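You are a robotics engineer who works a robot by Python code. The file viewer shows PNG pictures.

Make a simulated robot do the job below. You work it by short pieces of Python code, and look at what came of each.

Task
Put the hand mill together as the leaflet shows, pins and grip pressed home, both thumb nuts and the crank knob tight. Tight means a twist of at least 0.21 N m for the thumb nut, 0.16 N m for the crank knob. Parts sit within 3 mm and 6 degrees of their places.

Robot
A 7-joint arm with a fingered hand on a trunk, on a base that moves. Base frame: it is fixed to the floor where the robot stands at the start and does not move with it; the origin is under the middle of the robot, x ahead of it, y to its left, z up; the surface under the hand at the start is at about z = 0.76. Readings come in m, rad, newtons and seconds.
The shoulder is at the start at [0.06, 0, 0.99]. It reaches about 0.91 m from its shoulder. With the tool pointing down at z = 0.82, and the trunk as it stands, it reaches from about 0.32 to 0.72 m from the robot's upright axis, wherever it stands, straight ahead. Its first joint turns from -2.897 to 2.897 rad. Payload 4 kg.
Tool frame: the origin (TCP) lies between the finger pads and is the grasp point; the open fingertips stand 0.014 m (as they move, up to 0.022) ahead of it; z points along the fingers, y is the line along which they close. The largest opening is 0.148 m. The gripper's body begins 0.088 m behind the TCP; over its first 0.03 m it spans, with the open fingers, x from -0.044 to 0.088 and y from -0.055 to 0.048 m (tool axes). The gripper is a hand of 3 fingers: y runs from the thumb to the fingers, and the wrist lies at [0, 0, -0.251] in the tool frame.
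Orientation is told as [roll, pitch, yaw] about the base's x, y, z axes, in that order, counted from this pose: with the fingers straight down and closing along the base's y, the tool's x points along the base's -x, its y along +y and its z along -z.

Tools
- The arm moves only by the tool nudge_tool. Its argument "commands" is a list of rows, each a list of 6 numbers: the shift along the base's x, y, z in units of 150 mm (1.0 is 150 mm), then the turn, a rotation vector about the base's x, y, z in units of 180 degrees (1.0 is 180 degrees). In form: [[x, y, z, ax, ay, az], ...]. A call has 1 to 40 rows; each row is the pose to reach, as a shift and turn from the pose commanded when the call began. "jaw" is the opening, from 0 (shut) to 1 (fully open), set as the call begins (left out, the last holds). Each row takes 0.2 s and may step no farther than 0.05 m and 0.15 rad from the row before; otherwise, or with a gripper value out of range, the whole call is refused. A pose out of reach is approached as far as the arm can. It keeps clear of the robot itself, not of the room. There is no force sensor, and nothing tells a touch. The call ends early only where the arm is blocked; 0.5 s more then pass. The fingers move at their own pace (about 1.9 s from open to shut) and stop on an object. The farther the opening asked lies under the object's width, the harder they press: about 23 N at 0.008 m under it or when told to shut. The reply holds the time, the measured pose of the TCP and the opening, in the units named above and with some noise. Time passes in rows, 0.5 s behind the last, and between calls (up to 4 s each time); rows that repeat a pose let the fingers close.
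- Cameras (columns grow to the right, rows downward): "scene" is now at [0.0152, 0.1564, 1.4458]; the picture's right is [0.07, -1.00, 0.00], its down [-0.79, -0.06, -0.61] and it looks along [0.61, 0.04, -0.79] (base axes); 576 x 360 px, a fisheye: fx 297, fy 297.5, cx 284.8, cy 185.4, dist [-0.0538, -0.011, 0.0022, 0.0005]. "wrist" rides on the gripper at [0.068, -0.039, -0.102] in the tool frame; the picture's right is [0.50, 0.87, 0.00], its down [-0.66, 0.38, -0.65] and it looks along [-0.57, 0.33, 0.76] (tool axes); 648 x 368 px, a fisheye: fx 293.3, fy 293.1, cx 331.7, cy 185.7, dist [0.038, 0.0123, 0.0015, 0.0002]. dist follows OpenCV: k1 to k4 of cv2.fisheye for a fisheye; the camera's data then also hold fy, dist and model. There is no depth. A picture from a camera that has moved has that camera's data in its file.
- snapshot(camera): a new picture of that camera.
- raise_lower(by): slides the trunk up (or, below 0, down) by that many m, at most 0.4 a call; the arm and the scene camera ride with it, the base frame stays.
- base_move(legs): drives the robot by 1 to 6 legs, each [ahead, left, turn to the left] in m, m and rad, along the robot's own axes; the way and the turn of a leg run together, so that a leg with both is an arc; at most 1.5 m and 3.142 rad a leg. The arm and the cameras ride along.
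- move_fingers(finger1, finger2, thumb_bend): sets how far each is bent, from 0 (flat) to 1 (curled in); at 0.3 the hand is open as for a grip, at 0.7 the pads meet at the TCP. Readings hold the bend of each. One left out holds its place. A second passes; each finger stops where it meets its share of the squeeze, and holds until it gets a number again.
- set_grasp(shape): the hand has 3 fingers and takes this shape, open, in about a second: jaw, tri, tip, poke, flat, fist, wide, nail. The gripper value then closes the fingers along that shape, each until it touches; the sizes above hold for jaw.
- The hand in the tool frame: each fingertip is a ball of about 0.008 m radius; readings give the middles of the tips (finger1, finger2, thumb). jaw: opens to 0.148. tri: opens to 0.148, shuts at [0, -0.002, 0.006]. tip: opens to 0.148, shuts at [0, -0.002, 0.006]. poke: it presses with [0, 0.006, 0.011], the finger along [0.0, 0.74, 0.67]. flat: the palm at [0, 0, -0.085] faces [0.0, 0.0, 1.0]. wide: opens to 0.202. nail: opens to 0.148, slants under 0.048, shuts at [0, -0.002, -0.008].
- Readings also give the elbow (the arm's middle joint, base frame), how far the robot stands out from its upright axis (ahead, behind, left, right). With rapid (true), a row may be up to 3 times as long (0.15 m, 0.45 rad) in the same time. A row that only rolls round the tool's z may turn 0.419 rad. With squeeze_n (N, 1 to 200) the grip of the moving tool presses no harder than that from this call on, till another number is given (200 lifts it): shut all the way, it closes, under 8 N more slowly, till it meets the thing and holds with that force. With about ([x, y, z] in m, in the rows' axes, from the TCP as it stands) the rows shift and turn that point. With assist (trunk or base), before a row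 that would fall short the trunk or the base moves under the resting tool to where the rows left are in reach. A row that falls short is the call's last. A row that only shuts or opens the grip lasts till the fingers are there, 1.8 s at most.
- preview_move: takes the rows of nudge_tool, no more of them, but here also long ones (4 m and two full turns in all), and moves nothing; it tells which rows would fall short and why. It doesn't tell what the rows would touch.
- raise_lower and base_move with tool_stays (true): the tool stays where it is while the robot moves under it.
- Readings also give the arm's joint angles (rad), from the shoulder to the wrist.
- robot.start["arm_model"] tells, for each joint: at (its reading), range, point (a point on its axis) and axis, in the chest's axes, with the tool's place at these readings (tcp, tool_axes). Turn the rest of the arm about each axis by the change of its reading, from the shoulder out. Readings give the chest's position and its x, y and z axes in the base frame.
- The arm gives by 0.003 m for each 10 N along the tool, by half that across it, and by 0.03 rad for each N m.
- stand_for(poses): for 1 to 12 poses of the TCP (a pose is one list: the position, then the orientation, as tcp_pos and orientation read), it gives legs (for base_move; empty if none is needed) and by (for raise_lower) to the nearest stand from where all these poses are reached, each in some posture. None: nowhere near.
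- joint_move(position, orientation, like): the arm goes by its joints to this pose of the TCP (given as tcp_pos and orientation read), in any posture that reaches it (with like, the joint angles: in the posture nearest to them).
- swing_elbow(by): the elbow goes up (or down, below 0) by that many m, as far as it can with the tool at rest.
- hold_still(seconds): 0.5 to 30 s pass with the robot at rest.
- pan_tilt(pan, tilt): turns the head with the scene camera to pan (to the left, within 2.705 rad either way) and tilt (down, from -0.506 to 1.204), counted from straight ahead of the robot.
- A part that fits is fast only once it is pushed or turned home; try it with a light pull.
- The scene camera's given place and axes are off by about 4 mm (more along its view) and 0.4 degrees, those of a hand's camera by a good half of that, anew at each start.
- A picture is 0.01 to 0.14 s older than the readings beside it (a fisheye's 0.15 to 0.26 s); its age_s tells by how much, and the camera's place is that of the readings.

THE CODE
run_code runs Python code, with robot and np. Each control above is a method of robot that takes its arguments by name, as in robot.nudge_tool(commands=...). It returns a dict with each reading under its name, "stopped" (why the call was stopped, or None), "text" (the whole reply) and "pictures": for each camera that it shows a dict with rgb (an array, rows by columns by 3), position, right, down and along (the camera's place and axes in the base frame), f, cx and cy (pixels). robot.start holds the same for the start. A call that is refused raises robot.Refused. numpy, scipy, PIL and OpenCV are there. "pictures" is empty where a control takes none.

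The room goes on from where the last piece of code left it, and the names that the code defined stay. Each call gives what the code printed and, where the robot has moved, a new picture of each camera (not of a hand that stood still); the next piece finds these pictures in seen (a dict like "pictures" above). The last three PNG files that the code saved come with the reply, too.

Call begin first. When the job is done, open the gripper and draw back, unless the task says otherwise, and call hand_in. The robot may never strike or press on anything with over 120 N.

Request:
begin()

```text
The code runs in /workdir/runs/start0.
t: 0.0
tcp_pos: [0.4396, -0.0187, 1.1797]
orientation: [0.001, 0.0, 0.001]
grip_width: 0.148
shape: jaw
bend: [0.3, 0.3, 0.3]
fingertips: [[0.0713, 0.0416, 0.0058], [-0.0716, 0.0414, 0.0063], [0.0009, -0.0829, 0.0054]]
joint angles: [0.541, 0.124, 0.571, 1.234, -0.068, 1.801, -1.559]
elbow: [0.1319, -0.018, 1.3206]
trunk travel left (down, up): [-0.425, 0.165]
robot x, y, heading: [0.0048, -0.0031, -0.003]
stands out: [0.521, 0.285, 0.334, 0.261]
chest position: [-0.0007, 0.0002, 0.9901]
chest axes: [[1.0, 0.0, 0.0], [0.0, 1.0, -0.0001], [0.0, 0.0001, 1.0]]
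head pan, tilt: [0.072, 0.916]
at 0 s; pictures: scene, wrist
```

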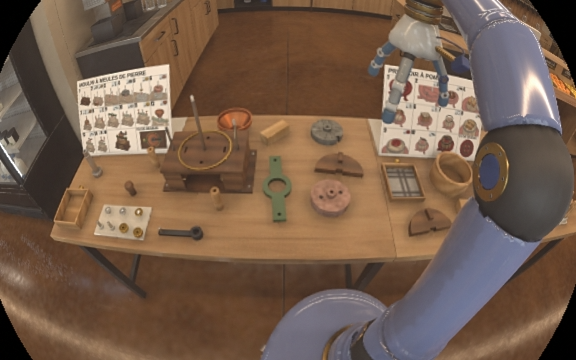

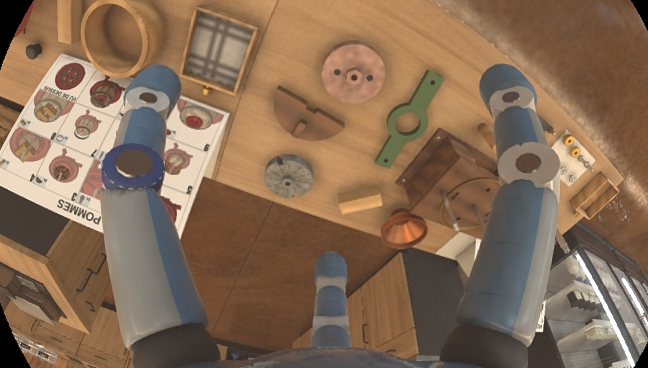

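```python
import cv2, os
from PIL import Image
print(os.getcwd())
s=robot.start
for k,v in s.items():
    if k!='pictures': print(k, v)
for c,p in s['pictures'].items():
    print(c,{k:v for k,v in p.items() if k!='rgb'})
im=Image.fromarray(s['pictures']['scene']['rgb'])
im.crop((40,50,380,260)).resize((1360,840),Image.LANCZOS).save('a.png')
print([m for m in dir(robot) if not m.startswith('_')])
```

```text
/workdir/runs/start0
stopped None
text t: 0.0
tcp_pos: [0.4396, -0.0187, 1.1797]
orientation: [0.001, 0.0, 0.001]
grip_width: 0.148
shape: jaw
bend: [0.3, 0.3, 0.3]
fingertips: [[0.0713, 0.0416, 0.0058], [-0.0716, 0.0414, 0.0063], [0.0009, -0.0829, 0.0054]]
joint angles: [0.541, 0.124, 0.571, 1.234, -0.068, 1.801, -1.559]
elbow: [0.1319, -0.018, 1.3206]
trunk travel left (down, up): [-0.425, 0.165]
robot x, y, heading: [0.0048, -0.0031, -0.003]
stands out: [0.521, 0.285, 0.334, 0.261]
chest position: [-0.0007, 0.0002, 0.9901]
chest axes: [[1.0, 0.0, 0.0], [0.0, 1.0, -0.0001], [0.0, 0.0001, 1.0]]
head pan, tilt: [0.072, 0.916]
t 0.0
tcp_pos [0.4396, -0.0187, 1.1797]
orientation [0.001, 0.0, 0.001]
grip_width 0.148
shape jaw
bend [0.3, 0.3, 0.3]
fingertips [[0.0713, 0.0416, 0.0058], [-0.0716, 0.0414, 0.0063], [0.0009, -0.0829, 0.0054]]
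joint angles [0.541, 0.124, 0.571, 1.234, -0.068, 1.801, -1.559]
elbow [0.1319, -0.018, 1.3206]
trunk travel left (down, up) [-0.425, 0.165]
robot x, y, heading [0.0048, -0.0031, -0.003]
stands out [0.521, 0.285, 0.334, 0.261]
chest position [-0.0007, 0.0002, 0.9901]
chest axes [[1.0, 0.0, 0.0], [0.0, 1.0, -0.0001], [0.0, 0.0001, 1.0]]
head pan, tilt [0.072, 0.916]
arm_model {'at': [0.54018, 0.12409, 0.57125, 1.23447, -0.06842, 1.80153, -1.55858], 'range': [[-2.86234, 2.86234], [-1.46608, 2.05949], [-2.56563, 2.56563], [0.03491, 2.56563], [-2.86234, 2.86234], [-2.00713, 2.00713], [-3.00197, 3.00197]], 'point': [[0.06, 0.0, -0.1617], [0.06, -0.0001, 0.0002], [0.0707, -0.0065, 0.1004], [0.132, -0.0202, 0.3304], [0.2244, -0.0217, 0.3896], [0.4384, -0.0192, 0.44], [0.4384, -0.0192, 0.37]], 'axis': [[0.0, 0.0001, -1.0], [0.5143, 0.8576, 0.0001], [0.1061, -0.0637, 0.9923], [-0.0274, 0.9974, 0.0669], [0.9733, 0.0113, 0.2293], [-0.0118, 0.9999, 0.0005], [0.0006, 0.0005, -1.0]], 'slides': [False, False, False, False, False, False, False], 'tcp': [0.4385, -0.0191, 0.1893], 'tool_axes': [[-1.0, 0.0005, -0.0006], [0.0005, 1.0, 0.0005], [0.0006, 0.0005, -1.0]]}
scene {'position': array([0.0152, 0.1564, 1.4458]), 'right': array([ 7.150e-02, -9.974e-01,  1.000e-04]), 'down': array([-0.7911, -0.0567, -0.6091]), 'along': array([ 0.6075,  0.0435, -0.7931]), 'f': 297.0, 'cx': 284.8, 'cy': 185.4, 'fy': 297.5, 'dist': array([-0.0538, -0.011 ,  0.0022,  0.0005]), 'model': 'fisheye', 'age_s': 0.184}
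wrist {'position': array([ 0.3714, -0.0561,  1.2793]), 'right': array([-4.992e-01,  8.666e-01,  2.000e-04]), 'down': array([0.654 , 0.3766, 0.6561]), 'along': array([ 0.5685,  0.3276, -0.7546]), 'f': 293.3, 'cx': 331.7, 'cy': 185.7, 'fy': 293.1, 'dist': array([0.038 , 0.0123, 0.0015, 0.0002]), 'model': 'fisheye', 'age_s': 0.217}
['Refused', 'start']
at 0 s; pictures: a.png
```

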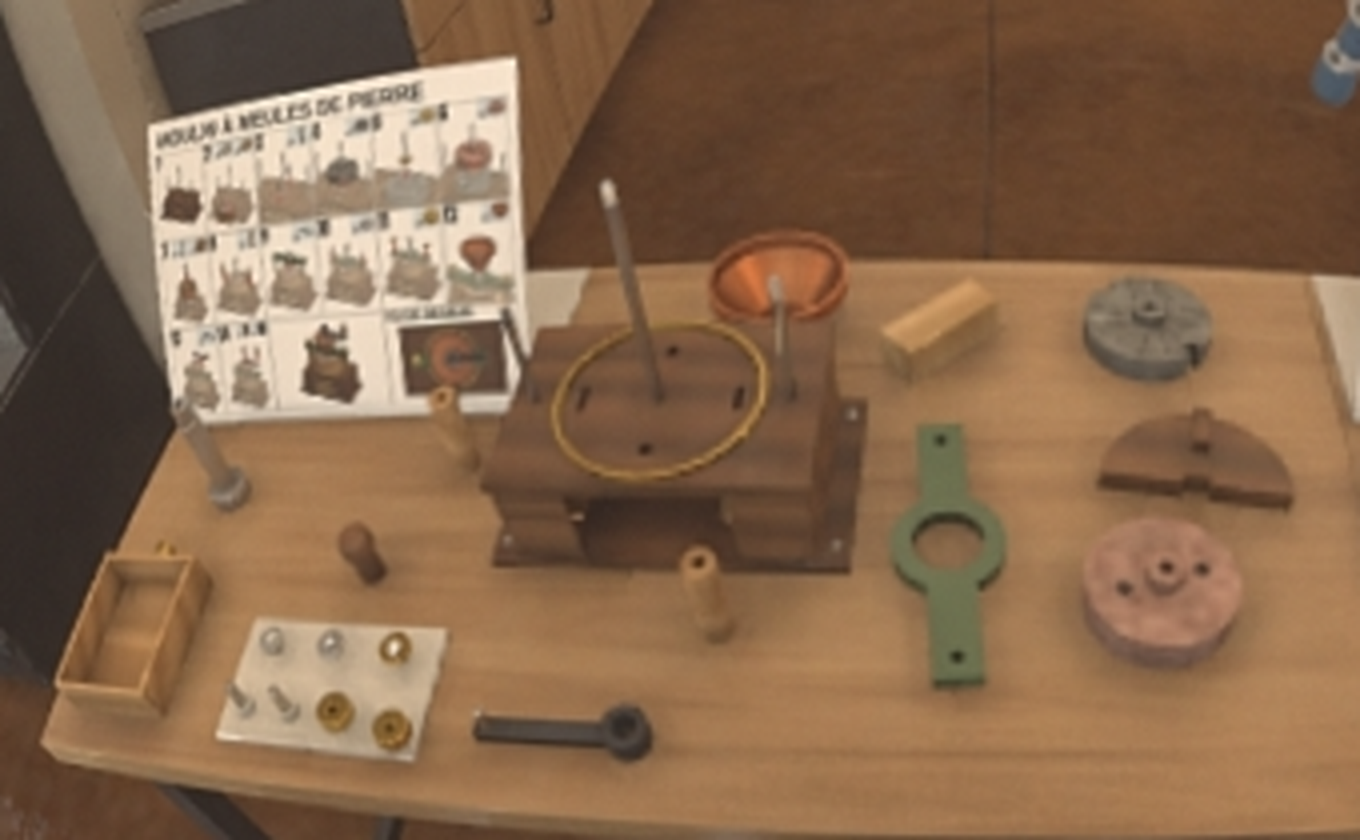

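```python
lib = r'''
import numpy as np, cv2, pickle
from PIL import Image, ImageDraw
from scipy.spatial.transform import Rotation as Rot
np.set_printoptions(precision=4, suppress=True, linewidth=150)
R0=np.diag([-1.,1,-1])
def rpy2R(o): return Rot.from_euler('xyz',o).as_matrix()@R0
def R2rpy(R): return Rot.from_matrix(R@R0.T).as_euler('xyz')
def Rz(d): return Rot.from_euler('z',d,degrees=True).as_matrix()
def Ry(d): return Rot.from_euler('y',d,degrees=True).as_matrix()
def Rx(d): return Rot.from_euler('x',d,degrees=True).as_matrix()
def A(*x): return np.array(x,float)
def unit(v): v=np.array(v,float); return v/np.linalg.norm(v)
def camR(c):
    M=np.stack([c['right'],c['down'],c['along']],1).astype(float)
    u,s,vt=np.linalg.svd(M); return u@vt
def proj(c,P):
    P=np.asarray(P,float); sh=P.shape[:-1]
    q=(P.reshape(-1,3)-c['position'])@camR(c)
    r=np.hypot(q[:,0],q[:,1]); th=np.arctan2(r,q[:,2]); k=c['dist']
    td=th*(1+k[0]*th**2+k[1]*th**4+k[2]*th**6+k[3]*th**8)
    s=td/np.maximum(r,1e-12)
    return np.stack([c['f']*q[:,0]*s+c['cx'],c['fy']*q[:,1]*s+c['cy']],1).reshape(sh+(2,))
def ray(c,uv):
    uv=np.asarray(uv,float); sh=uv.shape[:-1]; uv=uv.reshape(-1,2)
    x=(uv[:,0]-c['cx'])/c['f']; y=(uv[:,1]-c['cy'])/c['fy']; td=np.hypot(x,y); th=td.copy(); k=c['dist']
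    for i in range(12):
        f=th*(1+k[0]*th**2+k[1]*th**4+k[2]*th**6+k[3]*th**8)-td
        th-=f/(1+3*k[0]*th**2+5*k[1]*th**4+7*k[2]*th**6+9*k[3]*th**8)
    s=np.sin(th)/np.maximum(td,1e-12)
    return (np.stack([x*s,y*s,np.cos(th)],1)@camR(c).T).reshape(sh+(3,))
def onz(c,uv,z):
    d=ray(c,uv); t=(z-c['position'][2])/d[...,2]
    return c['position']+d*t[...,None] if d.ndim>1 else c['position']+d*t
def tri(obs):
    Am=np.zeros((3,3)); b=np.zeros(3)
    for c,uv in obs:
        d=ray(c,uv); w=1
        M=np.eye(3)-np.outer(d,d); Am+=M; b+=M@c['position']
    P=np.linalg.solve(Am,b)
    return P,[np.round(proj(c,P)-np.array(uv),1).tolist() for c,uv in obs]
def plane_view(c,O,U,V,w,h,res,interp=cv2.INTER_CUBIC):
    xs=(np.arange(w)-w/2)*res; ys=(np.arange(h)-h/2)*res
    P=np.array(O)+xs[None,:,None]*np.array(U)+ys[:,None,None]*np.array(V)
    uv=proj(c,P).astype(np.float32)
    return cv2.remap(c['rgb'],uv[...,0],uv[...,1],interp)
def top(c,x,y,z,half=0.1,n=800,grid=None,halfx=None):
    res=2*half/n; h=n if halfx is None else int(2*halfx/res)
    im=plane_view(c,[x,y,z],[0,-1,0],[-1,0,0],n,h,res).copy()
    if grid:
        ov=im.copy()
        for gy in np.arange(np.ceil((y-half)/grid),(y+half)/grid)*grid:
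            u=int(round(n/2-(gy-y)/res)); cv2.line(ov,(u,0),(u,h),(0,255,255),1); cv2.putText(im,'%.3f'%gy,(u+2,12),0,0.4,(0,255,255),1);cv2.putText(ov,'%.3f'%gy,(u+2,12),0,0.4,(0,255,255),1)
        hx=h*res/2
        for gx in np.arange(np.ceil((x-hx)/grid),(x+hx)/grid)*grid:
            v=int(round(h/2-(gx-x)/res)); cv2.line(ov,(0,v),(n,v),(0,255,255),1); cv2.putText(im,'%.3f'%gx,(2,v-2),0,0.4,(0,255,255),1);cv2.putText(ov,'%.3f'%gx,(2,v-2),0,0.4,(0,255,255),1)
        im=cv2.addWeighted(im,0.7,ov,0.3,0)
    return im
def look(c,P,fov=30,n=800,up=(0,0,1),h=None):
    h=h or n
    d=unit(np.array(P)-c['position']); r=np.cross(d,up)
    if np.linalg.norm(r)<0.2: r=np.cross(d,[1,0,0])
    r=unit(r); dn=np.cross(d,r)
    return plane_view(c,c['position']+d,r,dn,n,h,2*np.tan(np.radians(fov/2))/n)
def crop(c,u,v,hw=40,k=10,hh=None,pts=None,ticks=True,gam=1):
    hh=hh or hw
    rgb=c['rgb'] if isinstance(c,dict) else c
    u=int(round(u)); v=int(round(v))
    xs=(np.arange(2*hw*k)/k+u-hw).astype(np.float32); ys=(np.arange(2*hh*k)/k+v-hh).astype(np.float32)
    X,Y=np.meshgrid(xs,ys); im=cv2.remap(rgb,X,Y,cv2.INTER_CUBIC)
    if gam!=1: im=(255*(im/255.)**gam).astype(np.uint8)
    if ticks:
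        st=10 if hw<=70 else 20
        for x in range(int(np.ceil((u-hw)/st))*st,u+hw,st):
            p=(x-u+hw)*k; cv2.line(im,(p,0),(p,8),(0,255,255),1); cv2.putText(im,str(x),(p-10,20),0,0.38,(0,255,255),1)
        for y in range(int(np.ceil((v-hh)/st))*st,v+hh,st):
            p=(y-v+hh)*k; cv2.line(im,(0,p),(8,p),(0,255,255),1); cv2.putText(im,str(y),(10,p+4),0,0.38,(0,255,255),1)
    if pts is not None:
        for p in np.array(pts).reshape(-1,2):
            cv2.circle(im,(int(round((p[0]-u+hw)*k)),int(round((p[1]-v+hh)*k))),1,(0,255,0),-1)
    return im
def save(im,name='a.png'):
    if isinstance(im,(list,tuple)):
        H=max(i.shape[0] for i in im); im=np.hstack([np.pad(i,((0,H-i.shape[0]),(0,4),(0,0))) for i in im])
    Image.fromarray(im).save(name)
def circ(C,r,n=60,ax=(0,0,1)):
    ax=unit(ax); a=np.cross(ax,[1,0,0]) if abs(ax[0])<0.9 else np.cross(ax,[0,1,0]); a=unit(a); b=np.cross(ax,a)
    t=np.linspace(0,2*np.pi,n,endpoint=False)
    return np.array(C)+r*(np.cos(t)[:,None]*a+np.sin(t)[:,None]*b)
'''
open('lib.py','w').write(lib); exec(lib)
c=robot.start['pictures']['scene']
for n,uv in dict(leafL=(88,156),leafR=(168,153),baseFL=(164,191),baseFR=(252,193),baseBR=(256,150),tableFL=(51,236),tableBR=(368,118),tableF=(390,258),tray=(124,222),crank=(180,233),bridge=(277,187),pink=(331,200),grey=(326,134),half=(338,167),hopper=(235,130),drawer=(74,210)).items():
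    print(n,onz(c,uv,0.76))
save(top(c,0.58,0.3,0.76,0.6,1400,grid=0.1,halfx=0.35))
```

```text
leafL [0.6307 0.9795 0.76  ]
leafR [0.6512 0.6029 0.76  ]
baseFL [0.4924 0.5622 0.76  ]
baseFR [0.5064 0.2859 0.76  ]
baseBR [0.6777 0.2973 0.76  ]
tableFL [0.2659 0.9765 0.76  ]
tableBR [ 0.8809 -0.0951  0.76  ]
tableF [ 0.3219 -0.0974  0.76  ]
tray [0.3679 0.6659 0.76  ]
crank [0.3564 0.4685 0.76  ]
bridge [0.5331 0.2161 0.76  ]
pink [0.4979 0.0597 0.76  ]
grey [0.7722 0.0688 0.76  ]
half [0.624  0.0345 0.76  ]
hopper [0.7713 0.3852 0.76  ]
drawer [0.3828 0.9076 0.76  ]
at 0 s; pictures: a.png
```

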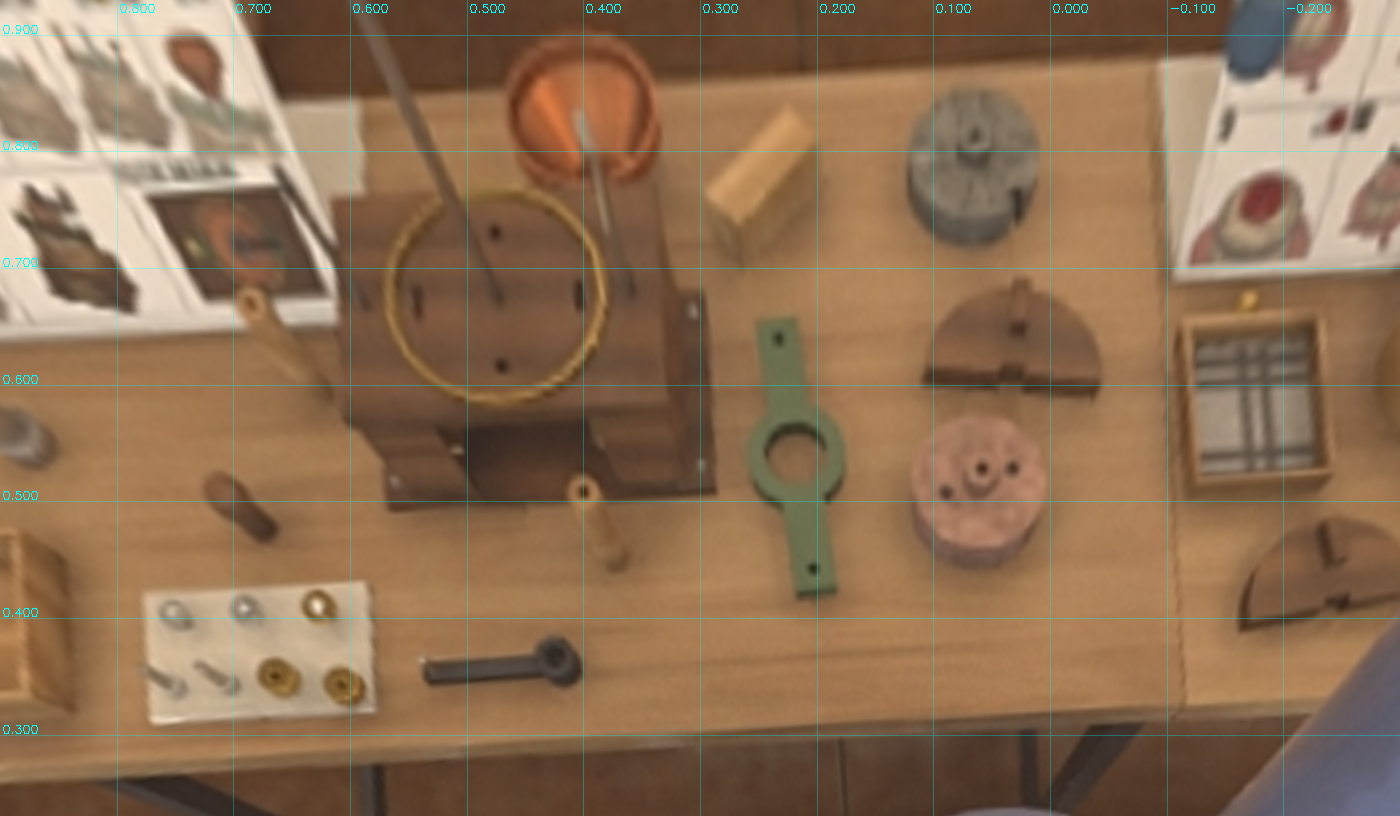

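```python
r=robot.pan_tilt(pan=1.2,tilt=1.1); print(r['text']); a=r['pictures']['scene']['rgb'] if r['pictures'] else robot.snapshot(camera='scene')['pictures']['scene']['rgb']
r=robot.pan_tilt(pan=0.7,tilt=0.7); c1=r['pictures']['scene']; b=c1['rgb']
save([cv2.resize(a,None,fx=1.5,fy=1.5),cv2.resize(b,None,fx=1.5,fy=1.5)])
save(look(c1,[0.68,0.8,0.88],36,1100,h=900),'b.png')
```

```text
t: 1.8
tcp_pos: [0.4396, -0.0188, 1.1797]
orientation: [0.001, 0.0, 0.001]
grip_width: 0.148
shape: jaw
bend: [0.3, 0.3, 0.3]
fingertips: [[0.0713, 0.0416, 0.0058], [-0.0716, 0.0414, 0.0063], [0.0009, -0.0829, 0.0054]]
joint angles: [0.541, 0.124, 0.571, 1.234, -0.068, 1.801, -1.559]
elbow: [0.1319, -0.018, 1.3206]
trunk travel left (down, up): [-0.425, 0.165]
robot x, y, heading: [0.0048, -0.0031, -0.003]
stands out: [0.521, 0.285, 0.282, 0.261]
chest position: [-0.0007, 0.0002, 0.9901]
chest axes: [[1.0, 0.0, 0.0], [0.0, 1.0, -0.0001], [0.0, 0.0001, 1.0]]
head pan, tilt: [1.201, 1.1]
Traceback (most recent call last):
  File "code3", line 2, in <module>
    r=robot.pan_tilt(pan=0.7,tilt=0.7); c1=r['pictures']['scene']; b=c1['rgb']
                                           ~~~~~~~~~~~~~^^^^^^^^^
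KeyError: 'scene'
at 3 s; pictures: scene, wrist
```

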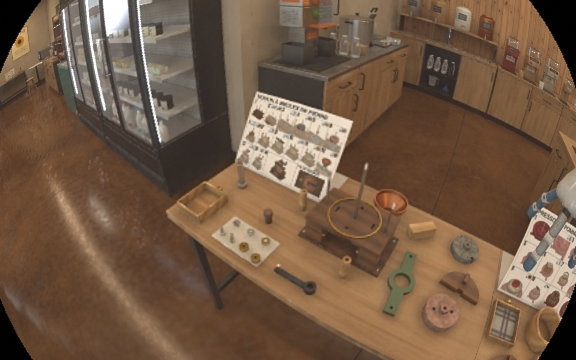

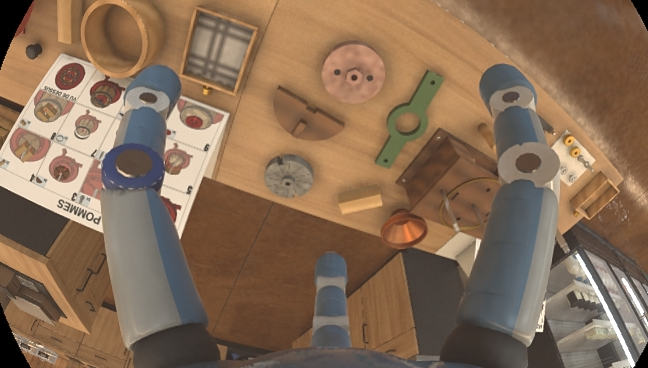

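```python
lib2 = r'''
S={'last':None,'cmdp':None,'cmdR':None}
PICS={}
def upd(r):
    S['last']=r; return r
def cur():
    r=S['last']; return np.array(r['tcp_pos']), rpy2R(r['orientation'])
def brief(r=None):
    r=r or S['last']
    print('t',r['t'],'tcp',r['tcp_pos'],'rpy',np.round(np.degrees(r['orientation']),1),'w',r['grip_width'],'bend',r['bend'],'q',np.round(r['joint angles'],2),'stop',r['stopped'])
def snap(cam='wrist',name=None):
    r=robot.snapshot(camera=cam); c=dict(r['pictures'][cam])
    if 'tcp_pos' in r: S['last']=r
    c['tcp'],c['R']=cur(); c['tips']=np.array(S['last']['fingertips'])
    if name: PICS[name]=c
    return c
def sync():
    p,R=cur(); S['cmdp']=p; S['cmdR']=R
def rows_for(way,step=0.03,astep=0.12):
    p0,Rr=S['cmdp'],S['cmdR']; rows=[]; pa,Ra=p0,Rr
    for w in way:
        pb=np.array(w[0],float) if w[0] is not None else pa; Rb=w[1] if w[1] is not None else Ra
        st=w[2] if len(w)>2 else step
        rv=Rot.from_matrix(Rb@Ra.T).as_rotvec()
        n=max(1,int(np.ceil(np.linalg.norm(pb-pa)/st-1e-6)),int(np.ceil(np.linalg.norm(rv)/astep-1e-6)))
        for i in range(1,n+1):
            rows.append((pa+(pb-pa)*i/n,Rot.from_rotvec(rv*i/n).as_matrix()@Ra))
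        pa,Ra=pb,Rb
    return rows
def enc(rows):
    p0,Rr=S['cmdp'],S['cmdR']
    return [list(map(float,np.r_[(p-p0)/0.15,Rot.from_matrix(R@Rr.T).as_rotvec()/np.pi])) for p,R in rows]
def run_rows(rows,quiet=False,**kw):
    while rows:
        n=min(40,len(rows))
        for i in range(n):
            if Rot.from_matrix(rows[i][1]@S['cmdR'].T).magnitude()>2.9: n=i; break
        ch,rows=rows[:n],rows[n:]
        r=upd(robot.nudge_tool(commands=enc(ch),**kw))
        S['cmdp'],S['cmdR']=ch[-1]
        p,R=cur()
        if r['stopped']:
            print('STOPPED:',r['stopped']); print(r['text'][:700]); sync(); raise RuntimeError('stopped')
        kw.pop('jaw',None)
    if not quiet:
        print('at',p,'err mm',np.round((p-S['cmdp'])*1000,1),'rot err',np.round(np.degrees(Rot.from_matrix(R@S['cmdR'].T).as_rotvec()),1),'w',r['grip_width'],'q',np.round(r['joint angles'],2))
    return r
def go(p=None,R=None,step=0.03,astep=0.12,**kw):
    return run_rows(rows_for([(p,R)],step,astep),**kw)
def path(way,step=0.03,astep=0.12,**kw):
    return run_rows(rows_for(way,step,astep),**kw)
def rel(dx=0,dy=0,dz=0,**kw): return go(S['cmdp']+A(dx,dy,dz),**kw)
def prev(way):
    r=robot.preview_move(commands=enc(rows_for(way,0.3,1.0))); print(r['text']); return r
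def grip(w,n=1,**kw):
    return run_rows([(S['cmdp'],S['cmdR'])]*n,jaw=float(np.clip(w/0.148,0,1)),**kw)
def base(a,l,t=0,**kw):
    r=upd(robot.base_move(legs=[[a,l,t]],**kw)); sync(); brief(); print(r['robot x, y, heading']); return r
def head(p,t): return upd(robot.pan_tilt(pan=p,tilt=t))
def wait(s=0.5): return upd(robot.hold_still(seconds=s))
CP=A(0.068,-0.039,-0.102); CA=np.stack([A(.5,.866,0),A(-.654,.3776,-.6556),A(-.5678,.3278,.755)],1)
def campose(pos,target,up=(0,0,1)):
    d=unit(np.array(target)-pos); r=unit(np.cross(d,up)); dn=np.cross(d,r)
    R=np.stack([r,dn,d],1)@CA.T; u,s,vt=np.linalg.svd(R); R=u@vt
    return np.array(pos)-R@CP,R
'''
open('lib2.py','w').write(lib2); exec(lib2)
r=robot.snapshot(camera='scene'); print(r.keys())
head(0.0,0.8); sync()
base(-0.06,0.0); base(0,0.62)
```

```text
dict_keys(['stopped', 'text', 'taken', 'pictures'])
t 5.7 tcp [0.3765, -0.0189, 1.1789] rpy [ 0.1 -0.1  0.1] w 0.148 bend [0.3, 0.3, 0.3] q [ 0.54  0.12  0.57  1.23 -0.07  1.8  -1.56] stop None
[-0.0596, -0.0029, -0.004]
t 9.9 tcp [0.3794, 0.608, 1.1791] rpy [ 0.   0.1 -0.3] w 0.148 bend [0.3, 0.3, 0.3] q [ 0.54  0.12  0.57  1.23 -0.07  1.8  -1.56] stop None
[-0.0601, 0.6293, -0.002]
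at 10 s; pictures: scene, wrist
```

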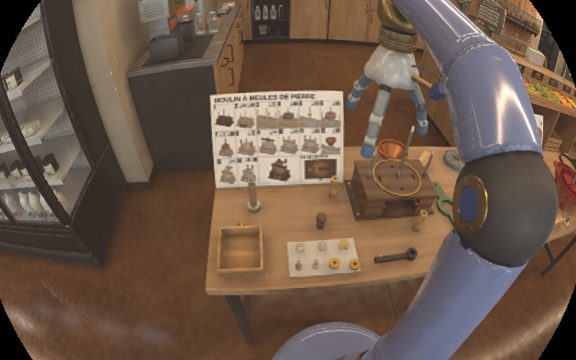

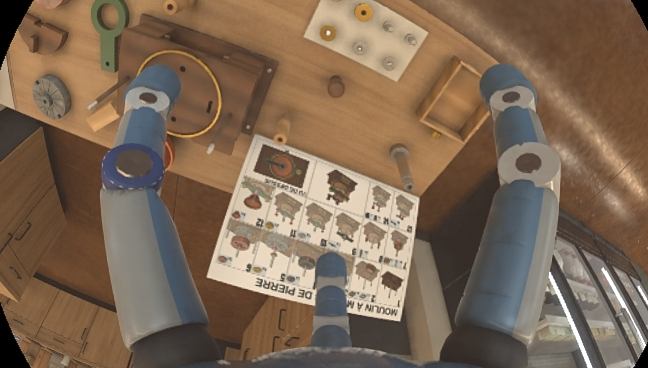

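```python
cs=snap('scene','s1'); cw=snap('wrist','w1')
TL=tri([(cs,(210,95)),(cw,(401,320))]);TR=tri([(cs,(343,91)),(cw,(207,277))]);BL=tri([(cs,(215,188)),(cw,(420,197))]);BR=tri([(cs,(343,184)),(cw,(255,134))])
print(TL,TR,BL,BR,sep='\n')
TL,TR,BL,BR=TL[0],TR[0],BL[0],BR[0]
LC=(TL+TR+BL+BR)/4; LU=unit(TR+BR-TL-BL); LV=unit(BL+BR-TL-TR); LN=unit(np.cross(LV,LU)); print(LC,LU,LV,LN)
save(plane_view(cw,LC,LU,LV,1300,950,0.0003))
print(tri([(cs,(413,126)),(cw,(160,118))]))
```

```text
(array([0.7745, 1.0083, 1.0226]), [[0.0, 0.7], [-0.2, 1.0]])
(array([0.7892, 0.591 , 1.0284]), [[-0.0, -0.4], [0.2, -0.6]])
(array([0.631 , 1.0068, 0.7537]), [[0.1, 0.3], [0.0, 0.4]])
(array([0.6656, 0.5786, 0.7406]), [[-0.9, -1.1], [-0.6, -2.1]])
[0.7151 0.7962 0.8864] [ 0.0582 -0.9983 -0.0086] [-0.4325 -0.0225 -0.9014] [-0.8996 -0.0562  0.433 ]
(array([0.4092, 0.525 , 1.157 ]), [[1.2, 0.6], [3.0, 4.0]])
at 10 s; pictures: a.png
```

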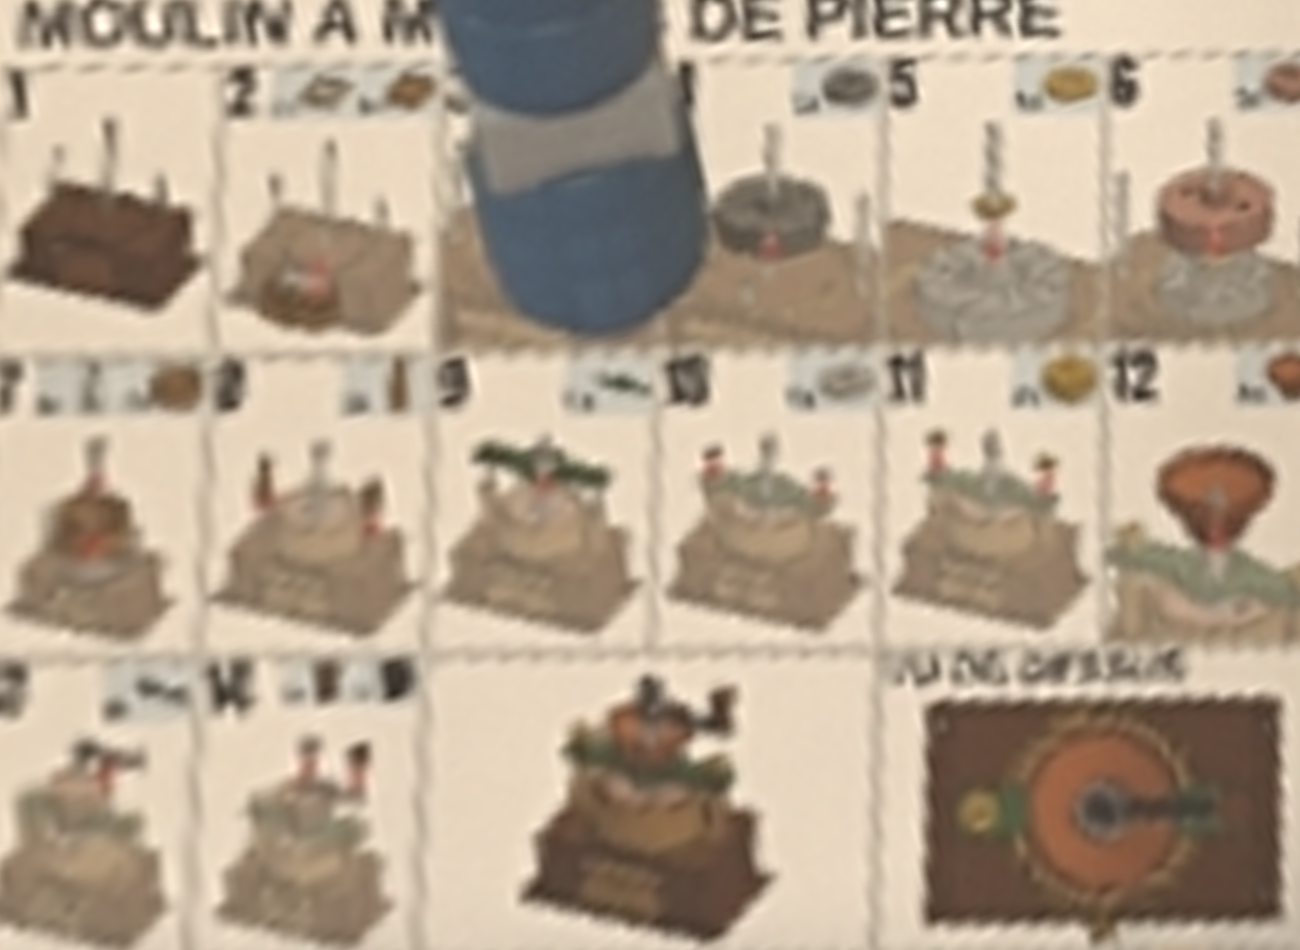

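```python
def tipsW(p,R,t=None):
    t=np.array(S['last']['fingertips']) if t is None else t
    return p+t@R.T
Rv=Rz(3)@Ry(-35)@Rz(-30)@R0
def lpose(u,v,d):
    tgt=LC+u*LU+v*LV; cp=tgt+d*LN
    p=cp-Rv@CP
    T=tipsW(p,Rv); print('pose',p,'clear',(T-LC)@LN-0.008,'minz',T[:,2].min()); return p
p1=lpose(-0.13,-0.06,0.21)
prev([(A(0.45,0.85,1.12),Rv),(p1,Rv)])
path([(A(0.45,0.85,1.12),Rv),(p1,Rv)]); wait(0.5)
c=snap('wrist','L1')
save(plane_view(c,LC-0.11*LU-0.04*LV,LU,LV,1400,1200,0.00017))
```

```text
pose [0.6671 0.9217 0.9939] clear [0.089  0.0287 0.0913] minz 0.9652709762713416
every row is in reach
fingertips at the last pose, as now bent (base frame): [[0.633, 0.99, 0.966], [0.737, 0.924, 1.036], [0.64, 0.849, 0.965]]
at [0.6625 0.9189 0.9959] err mm [-4.6 -2.8  2. ] rot err [-0.1  0.1 -0.3] w 0.148 q [-0.23  0.88  0.68  0.86 -0.92  1.07 -0.26]
at 15 s; pictures: scene, wrist, a.png
```

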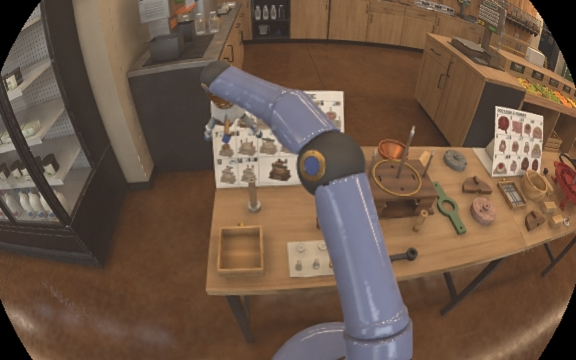

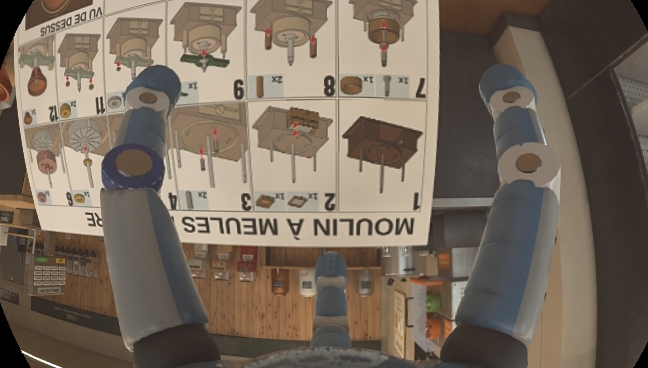

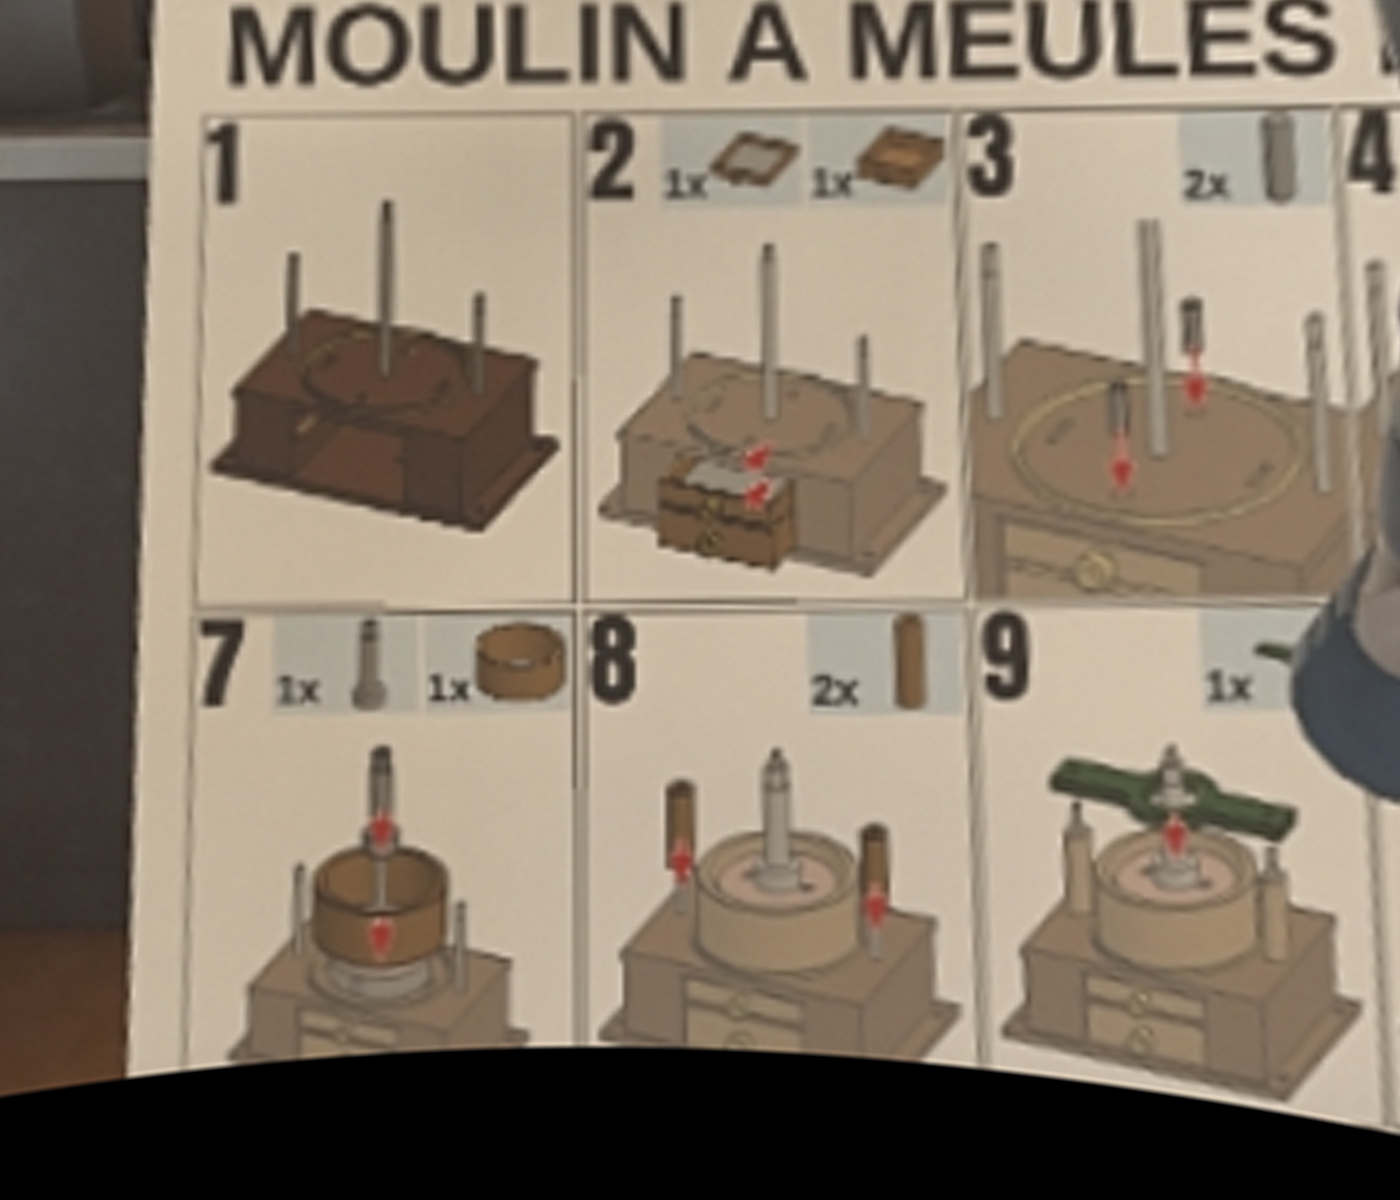

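```python
sync()
p=lpose(0.0,-0.06,0.205); go(p); wait(0.5); c=snap('wrist','L2')
save(plane_view(c,LC+0.0*LU-0.04*LV,LU,LV,1300,1200,0.00017),'a.png')
p=lpose(0.13,-0.06,0.205); go(p); wait(0.5); c=snap('wrist','L3')
save(plane_view(c,LC+0.13*LU-0.04*LV,LU,LV,1300,1200,0.00017),'b.png')
```

```text
pose [0.6791 0.7922 0.9906] clear [0.084  0.0237 0.0863] minz 0.9619821523481475
at [0.6831 0.7946 0.9883] err mm [ 4.   2.4 -2.3] rot err [-0.1 -0.1  0.1] w 0.148 q [ 0.09  0.77  0.74  1.13 -0.87  0.9  -0.37]
pose [0.6867 0.6624 0.9895] clear [0.084  0.0237 0.0863] minz 0.960858503773929
at [0.6898 0.6648 0.9877] err mm [ 3.1  2.4 -1.8] rot err [ 0.  -0.2  0.3] w 0.148 q [ 0.4   0.75  0.83  1.22 -0.79  0.82 -0.6 ]
at 20 s; pictures: scene, wrist, a.png, b.png
```

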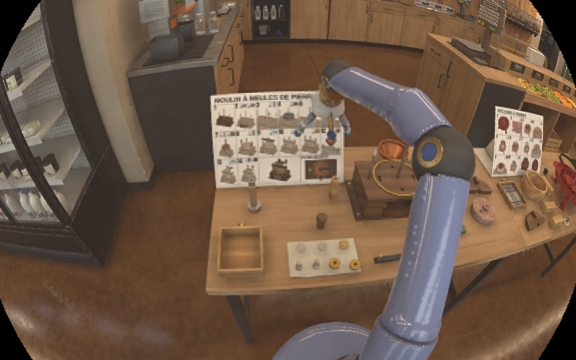

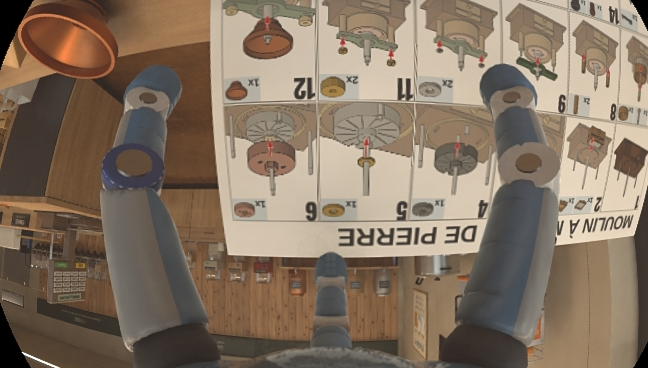

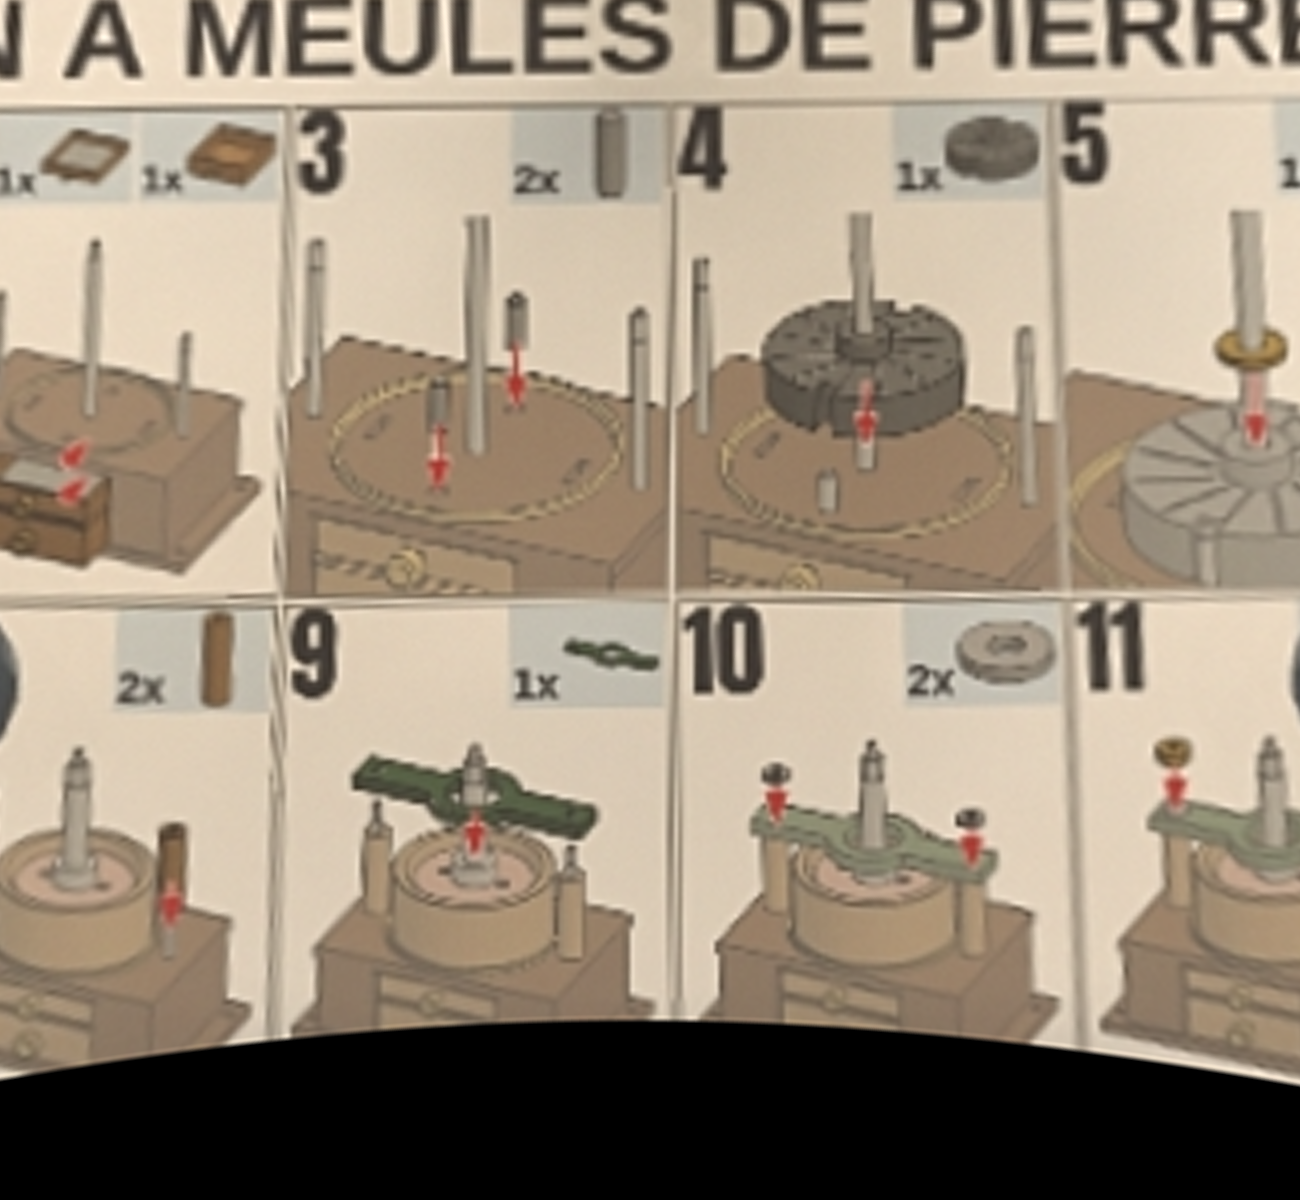

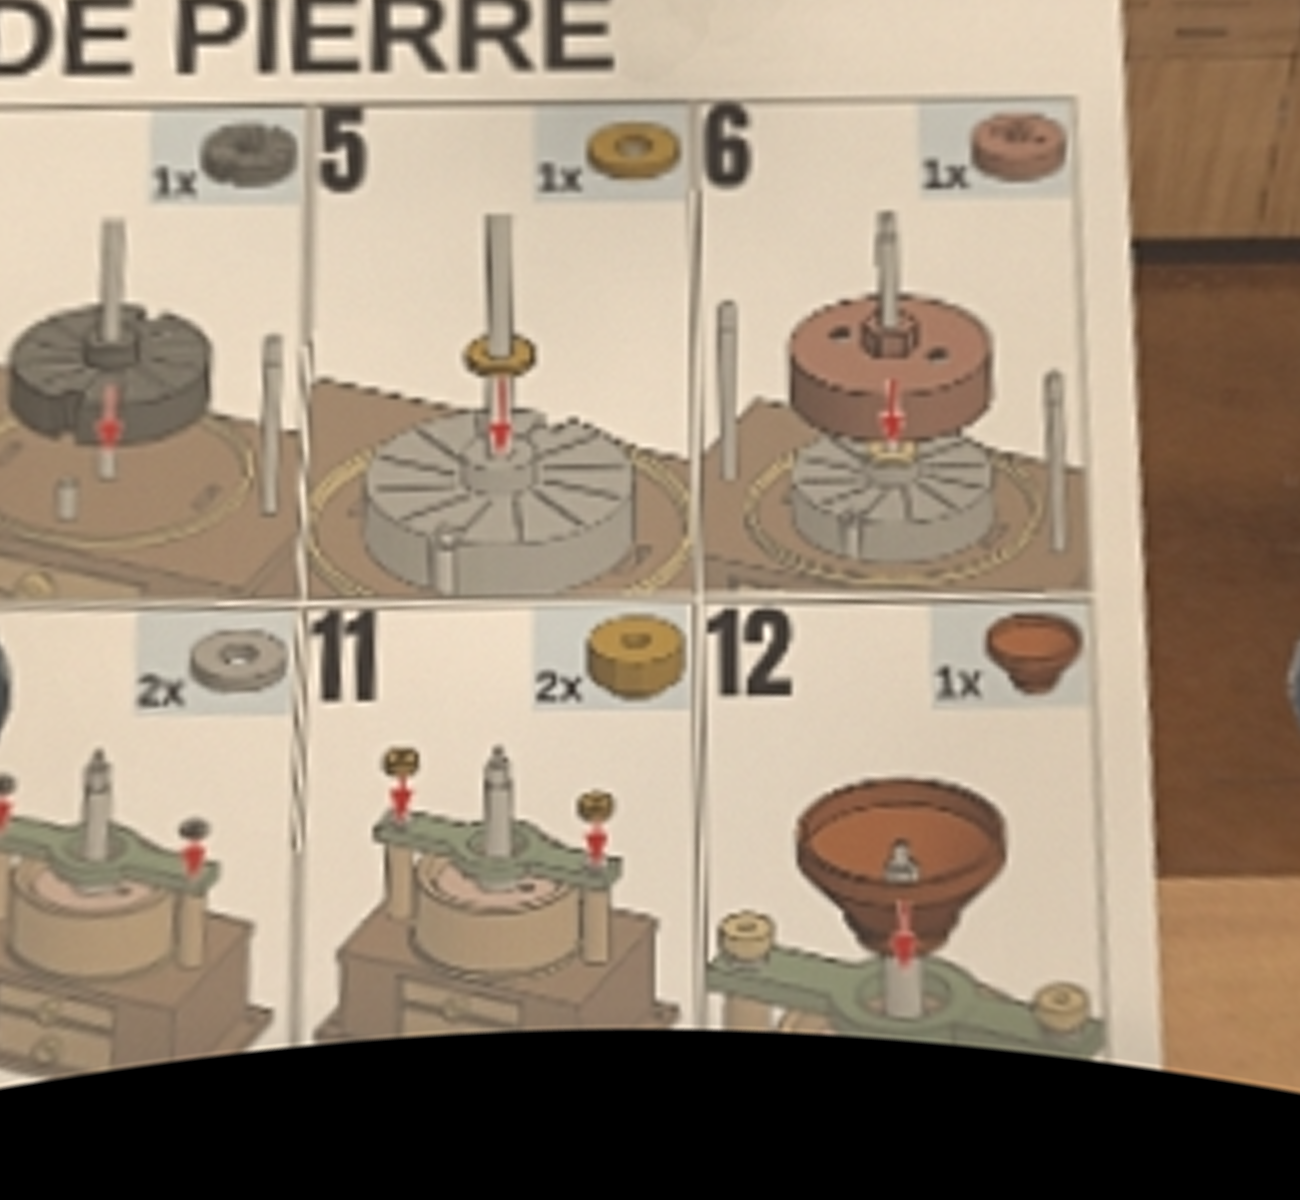

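```python
cs=PICS['s1']; cw=PICS['w1']
save([crop(cs,300,215,100,6,70),crop(cw,350,110,110,5,100)])
for k in ['L1','L2','L3']:
    print(PICS[k]['position'],PICS[k]['tcp'],PICS[k]['R'].T@(PICS[k]['position']-PICS[k]['tcp']))
```

```text
[0.5432 0.9152 1.0336] [0.6625 0.9189 0.9957] [ 0.0669 -0.0366 -0.0993]
[0.5606 0.7906 1.0262] [0.683  0.7947 0.9883] [ 0.069  -0.0378 -0.1013]
[0.5666 0.6608 1.0247] [0.6899 0.6646 0.9877] [ 0.0701 -0.0382 -0.101 ]
at 20 s; pictures: none, as the robot has not moved
```

View /workdir/runs/start0/a.png

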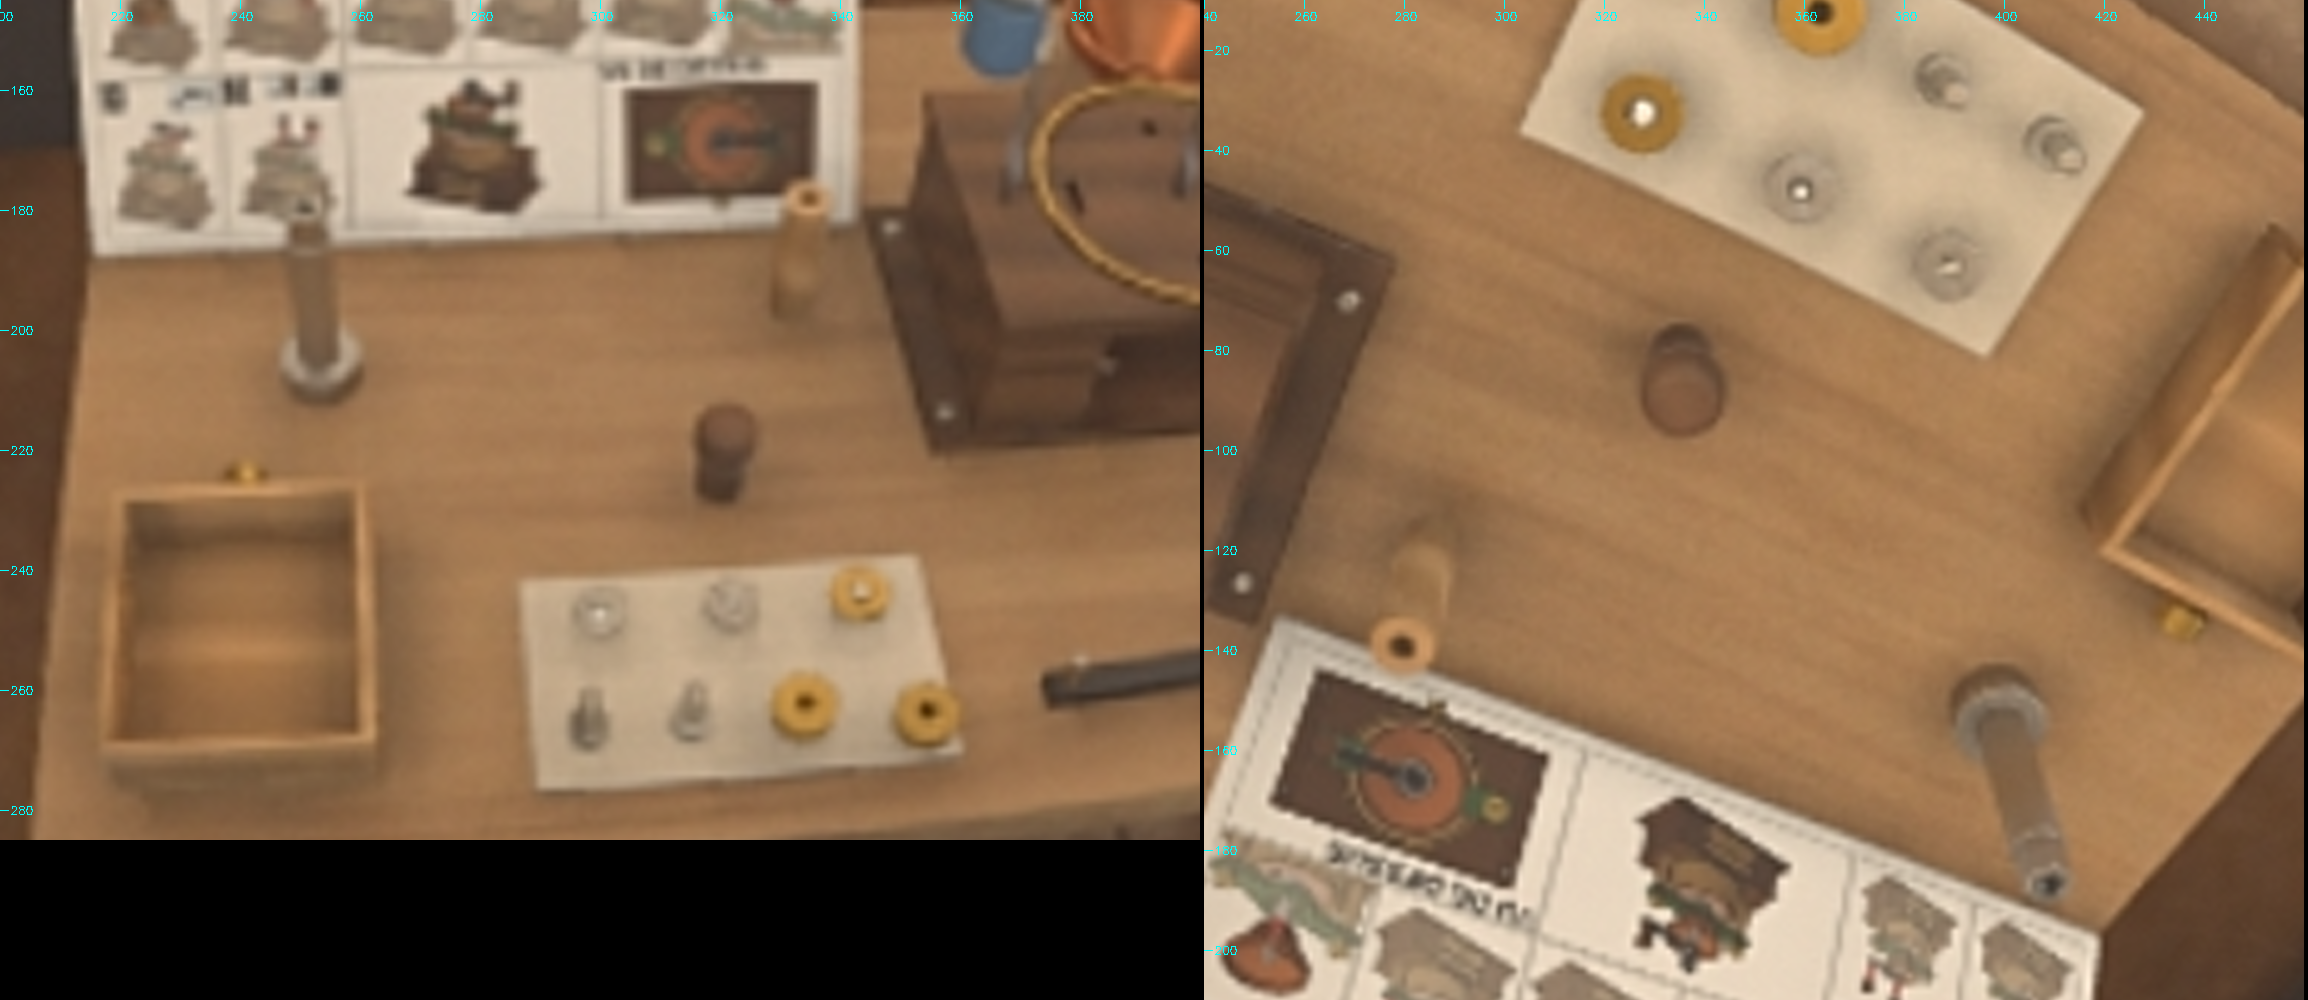

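```python
for i in range(6):
    r=wait(0.5); c=snap('wrist'); print(r['tcp_pos'],r['orientation'],c['position'],c['along'],r['robot x, y, heading'],r['chest position'])
save([crop(cs,300,215,100,6,70),crop(cw,350,110,110,5,100)],'c.png')
```

```text
[0.6899, 0.6647, 0.9877] [0.334, -0.521, -0.565] [0.5666 0.6608 1.0247] [ 0.9682  0.0476 -0.2456] [-0.0601, 0.629, -0.002] [-0.0597, 0.6295, 0.9901]
[0.6899, 0.6647, 0.9877] [0.334, -0.521, -0.565] [0.5667 0.6608 1.0247] [ 0.9682  0.0476 -0.2456] [-0.0601, 0.629, -0.002] [-0.0596, 0.6295, 0.9901]
[0.6899, 0.6647, 0.9877] [0.334, -0.521, -0.565] [0.5666 0.6608 1.0247] [ 0.9682  0.0477 -0.2456] [-0.0601, 0.629, -0.002] [-0.0597, 0.6295, 0.9901]
[0.6899, 0.6647, 0.9877] [0.334, -0.521, -0.565] [0.5667 0.6608 1.0247] [ 0.9682  0.0476 -0.2456] [-0.0601, 0.629, -0.002] [-0.0596, 0.6295, 0.9901]
[0.6899, 0.6647, 0.9877] [0.334, -0.521, -0.565] [0.5666 0.6608 1.0247] [ 0.9682  0.0476 -0.2456] [-0.0601, 0.629, -0.002] [-0.0596, 0.6295, 0.9901]
[0.6899, 0.6647, 0.9877] [0.334, -0.521, -0.565] [0.5667 0.6608 1.0247] [ 0.9682  0.0477 -0.2456] [-0.0601, 0.629, -0.002] [-0.0596, 0.6295, 0.9901]
at 23 s; pictures: scene, wrist
```

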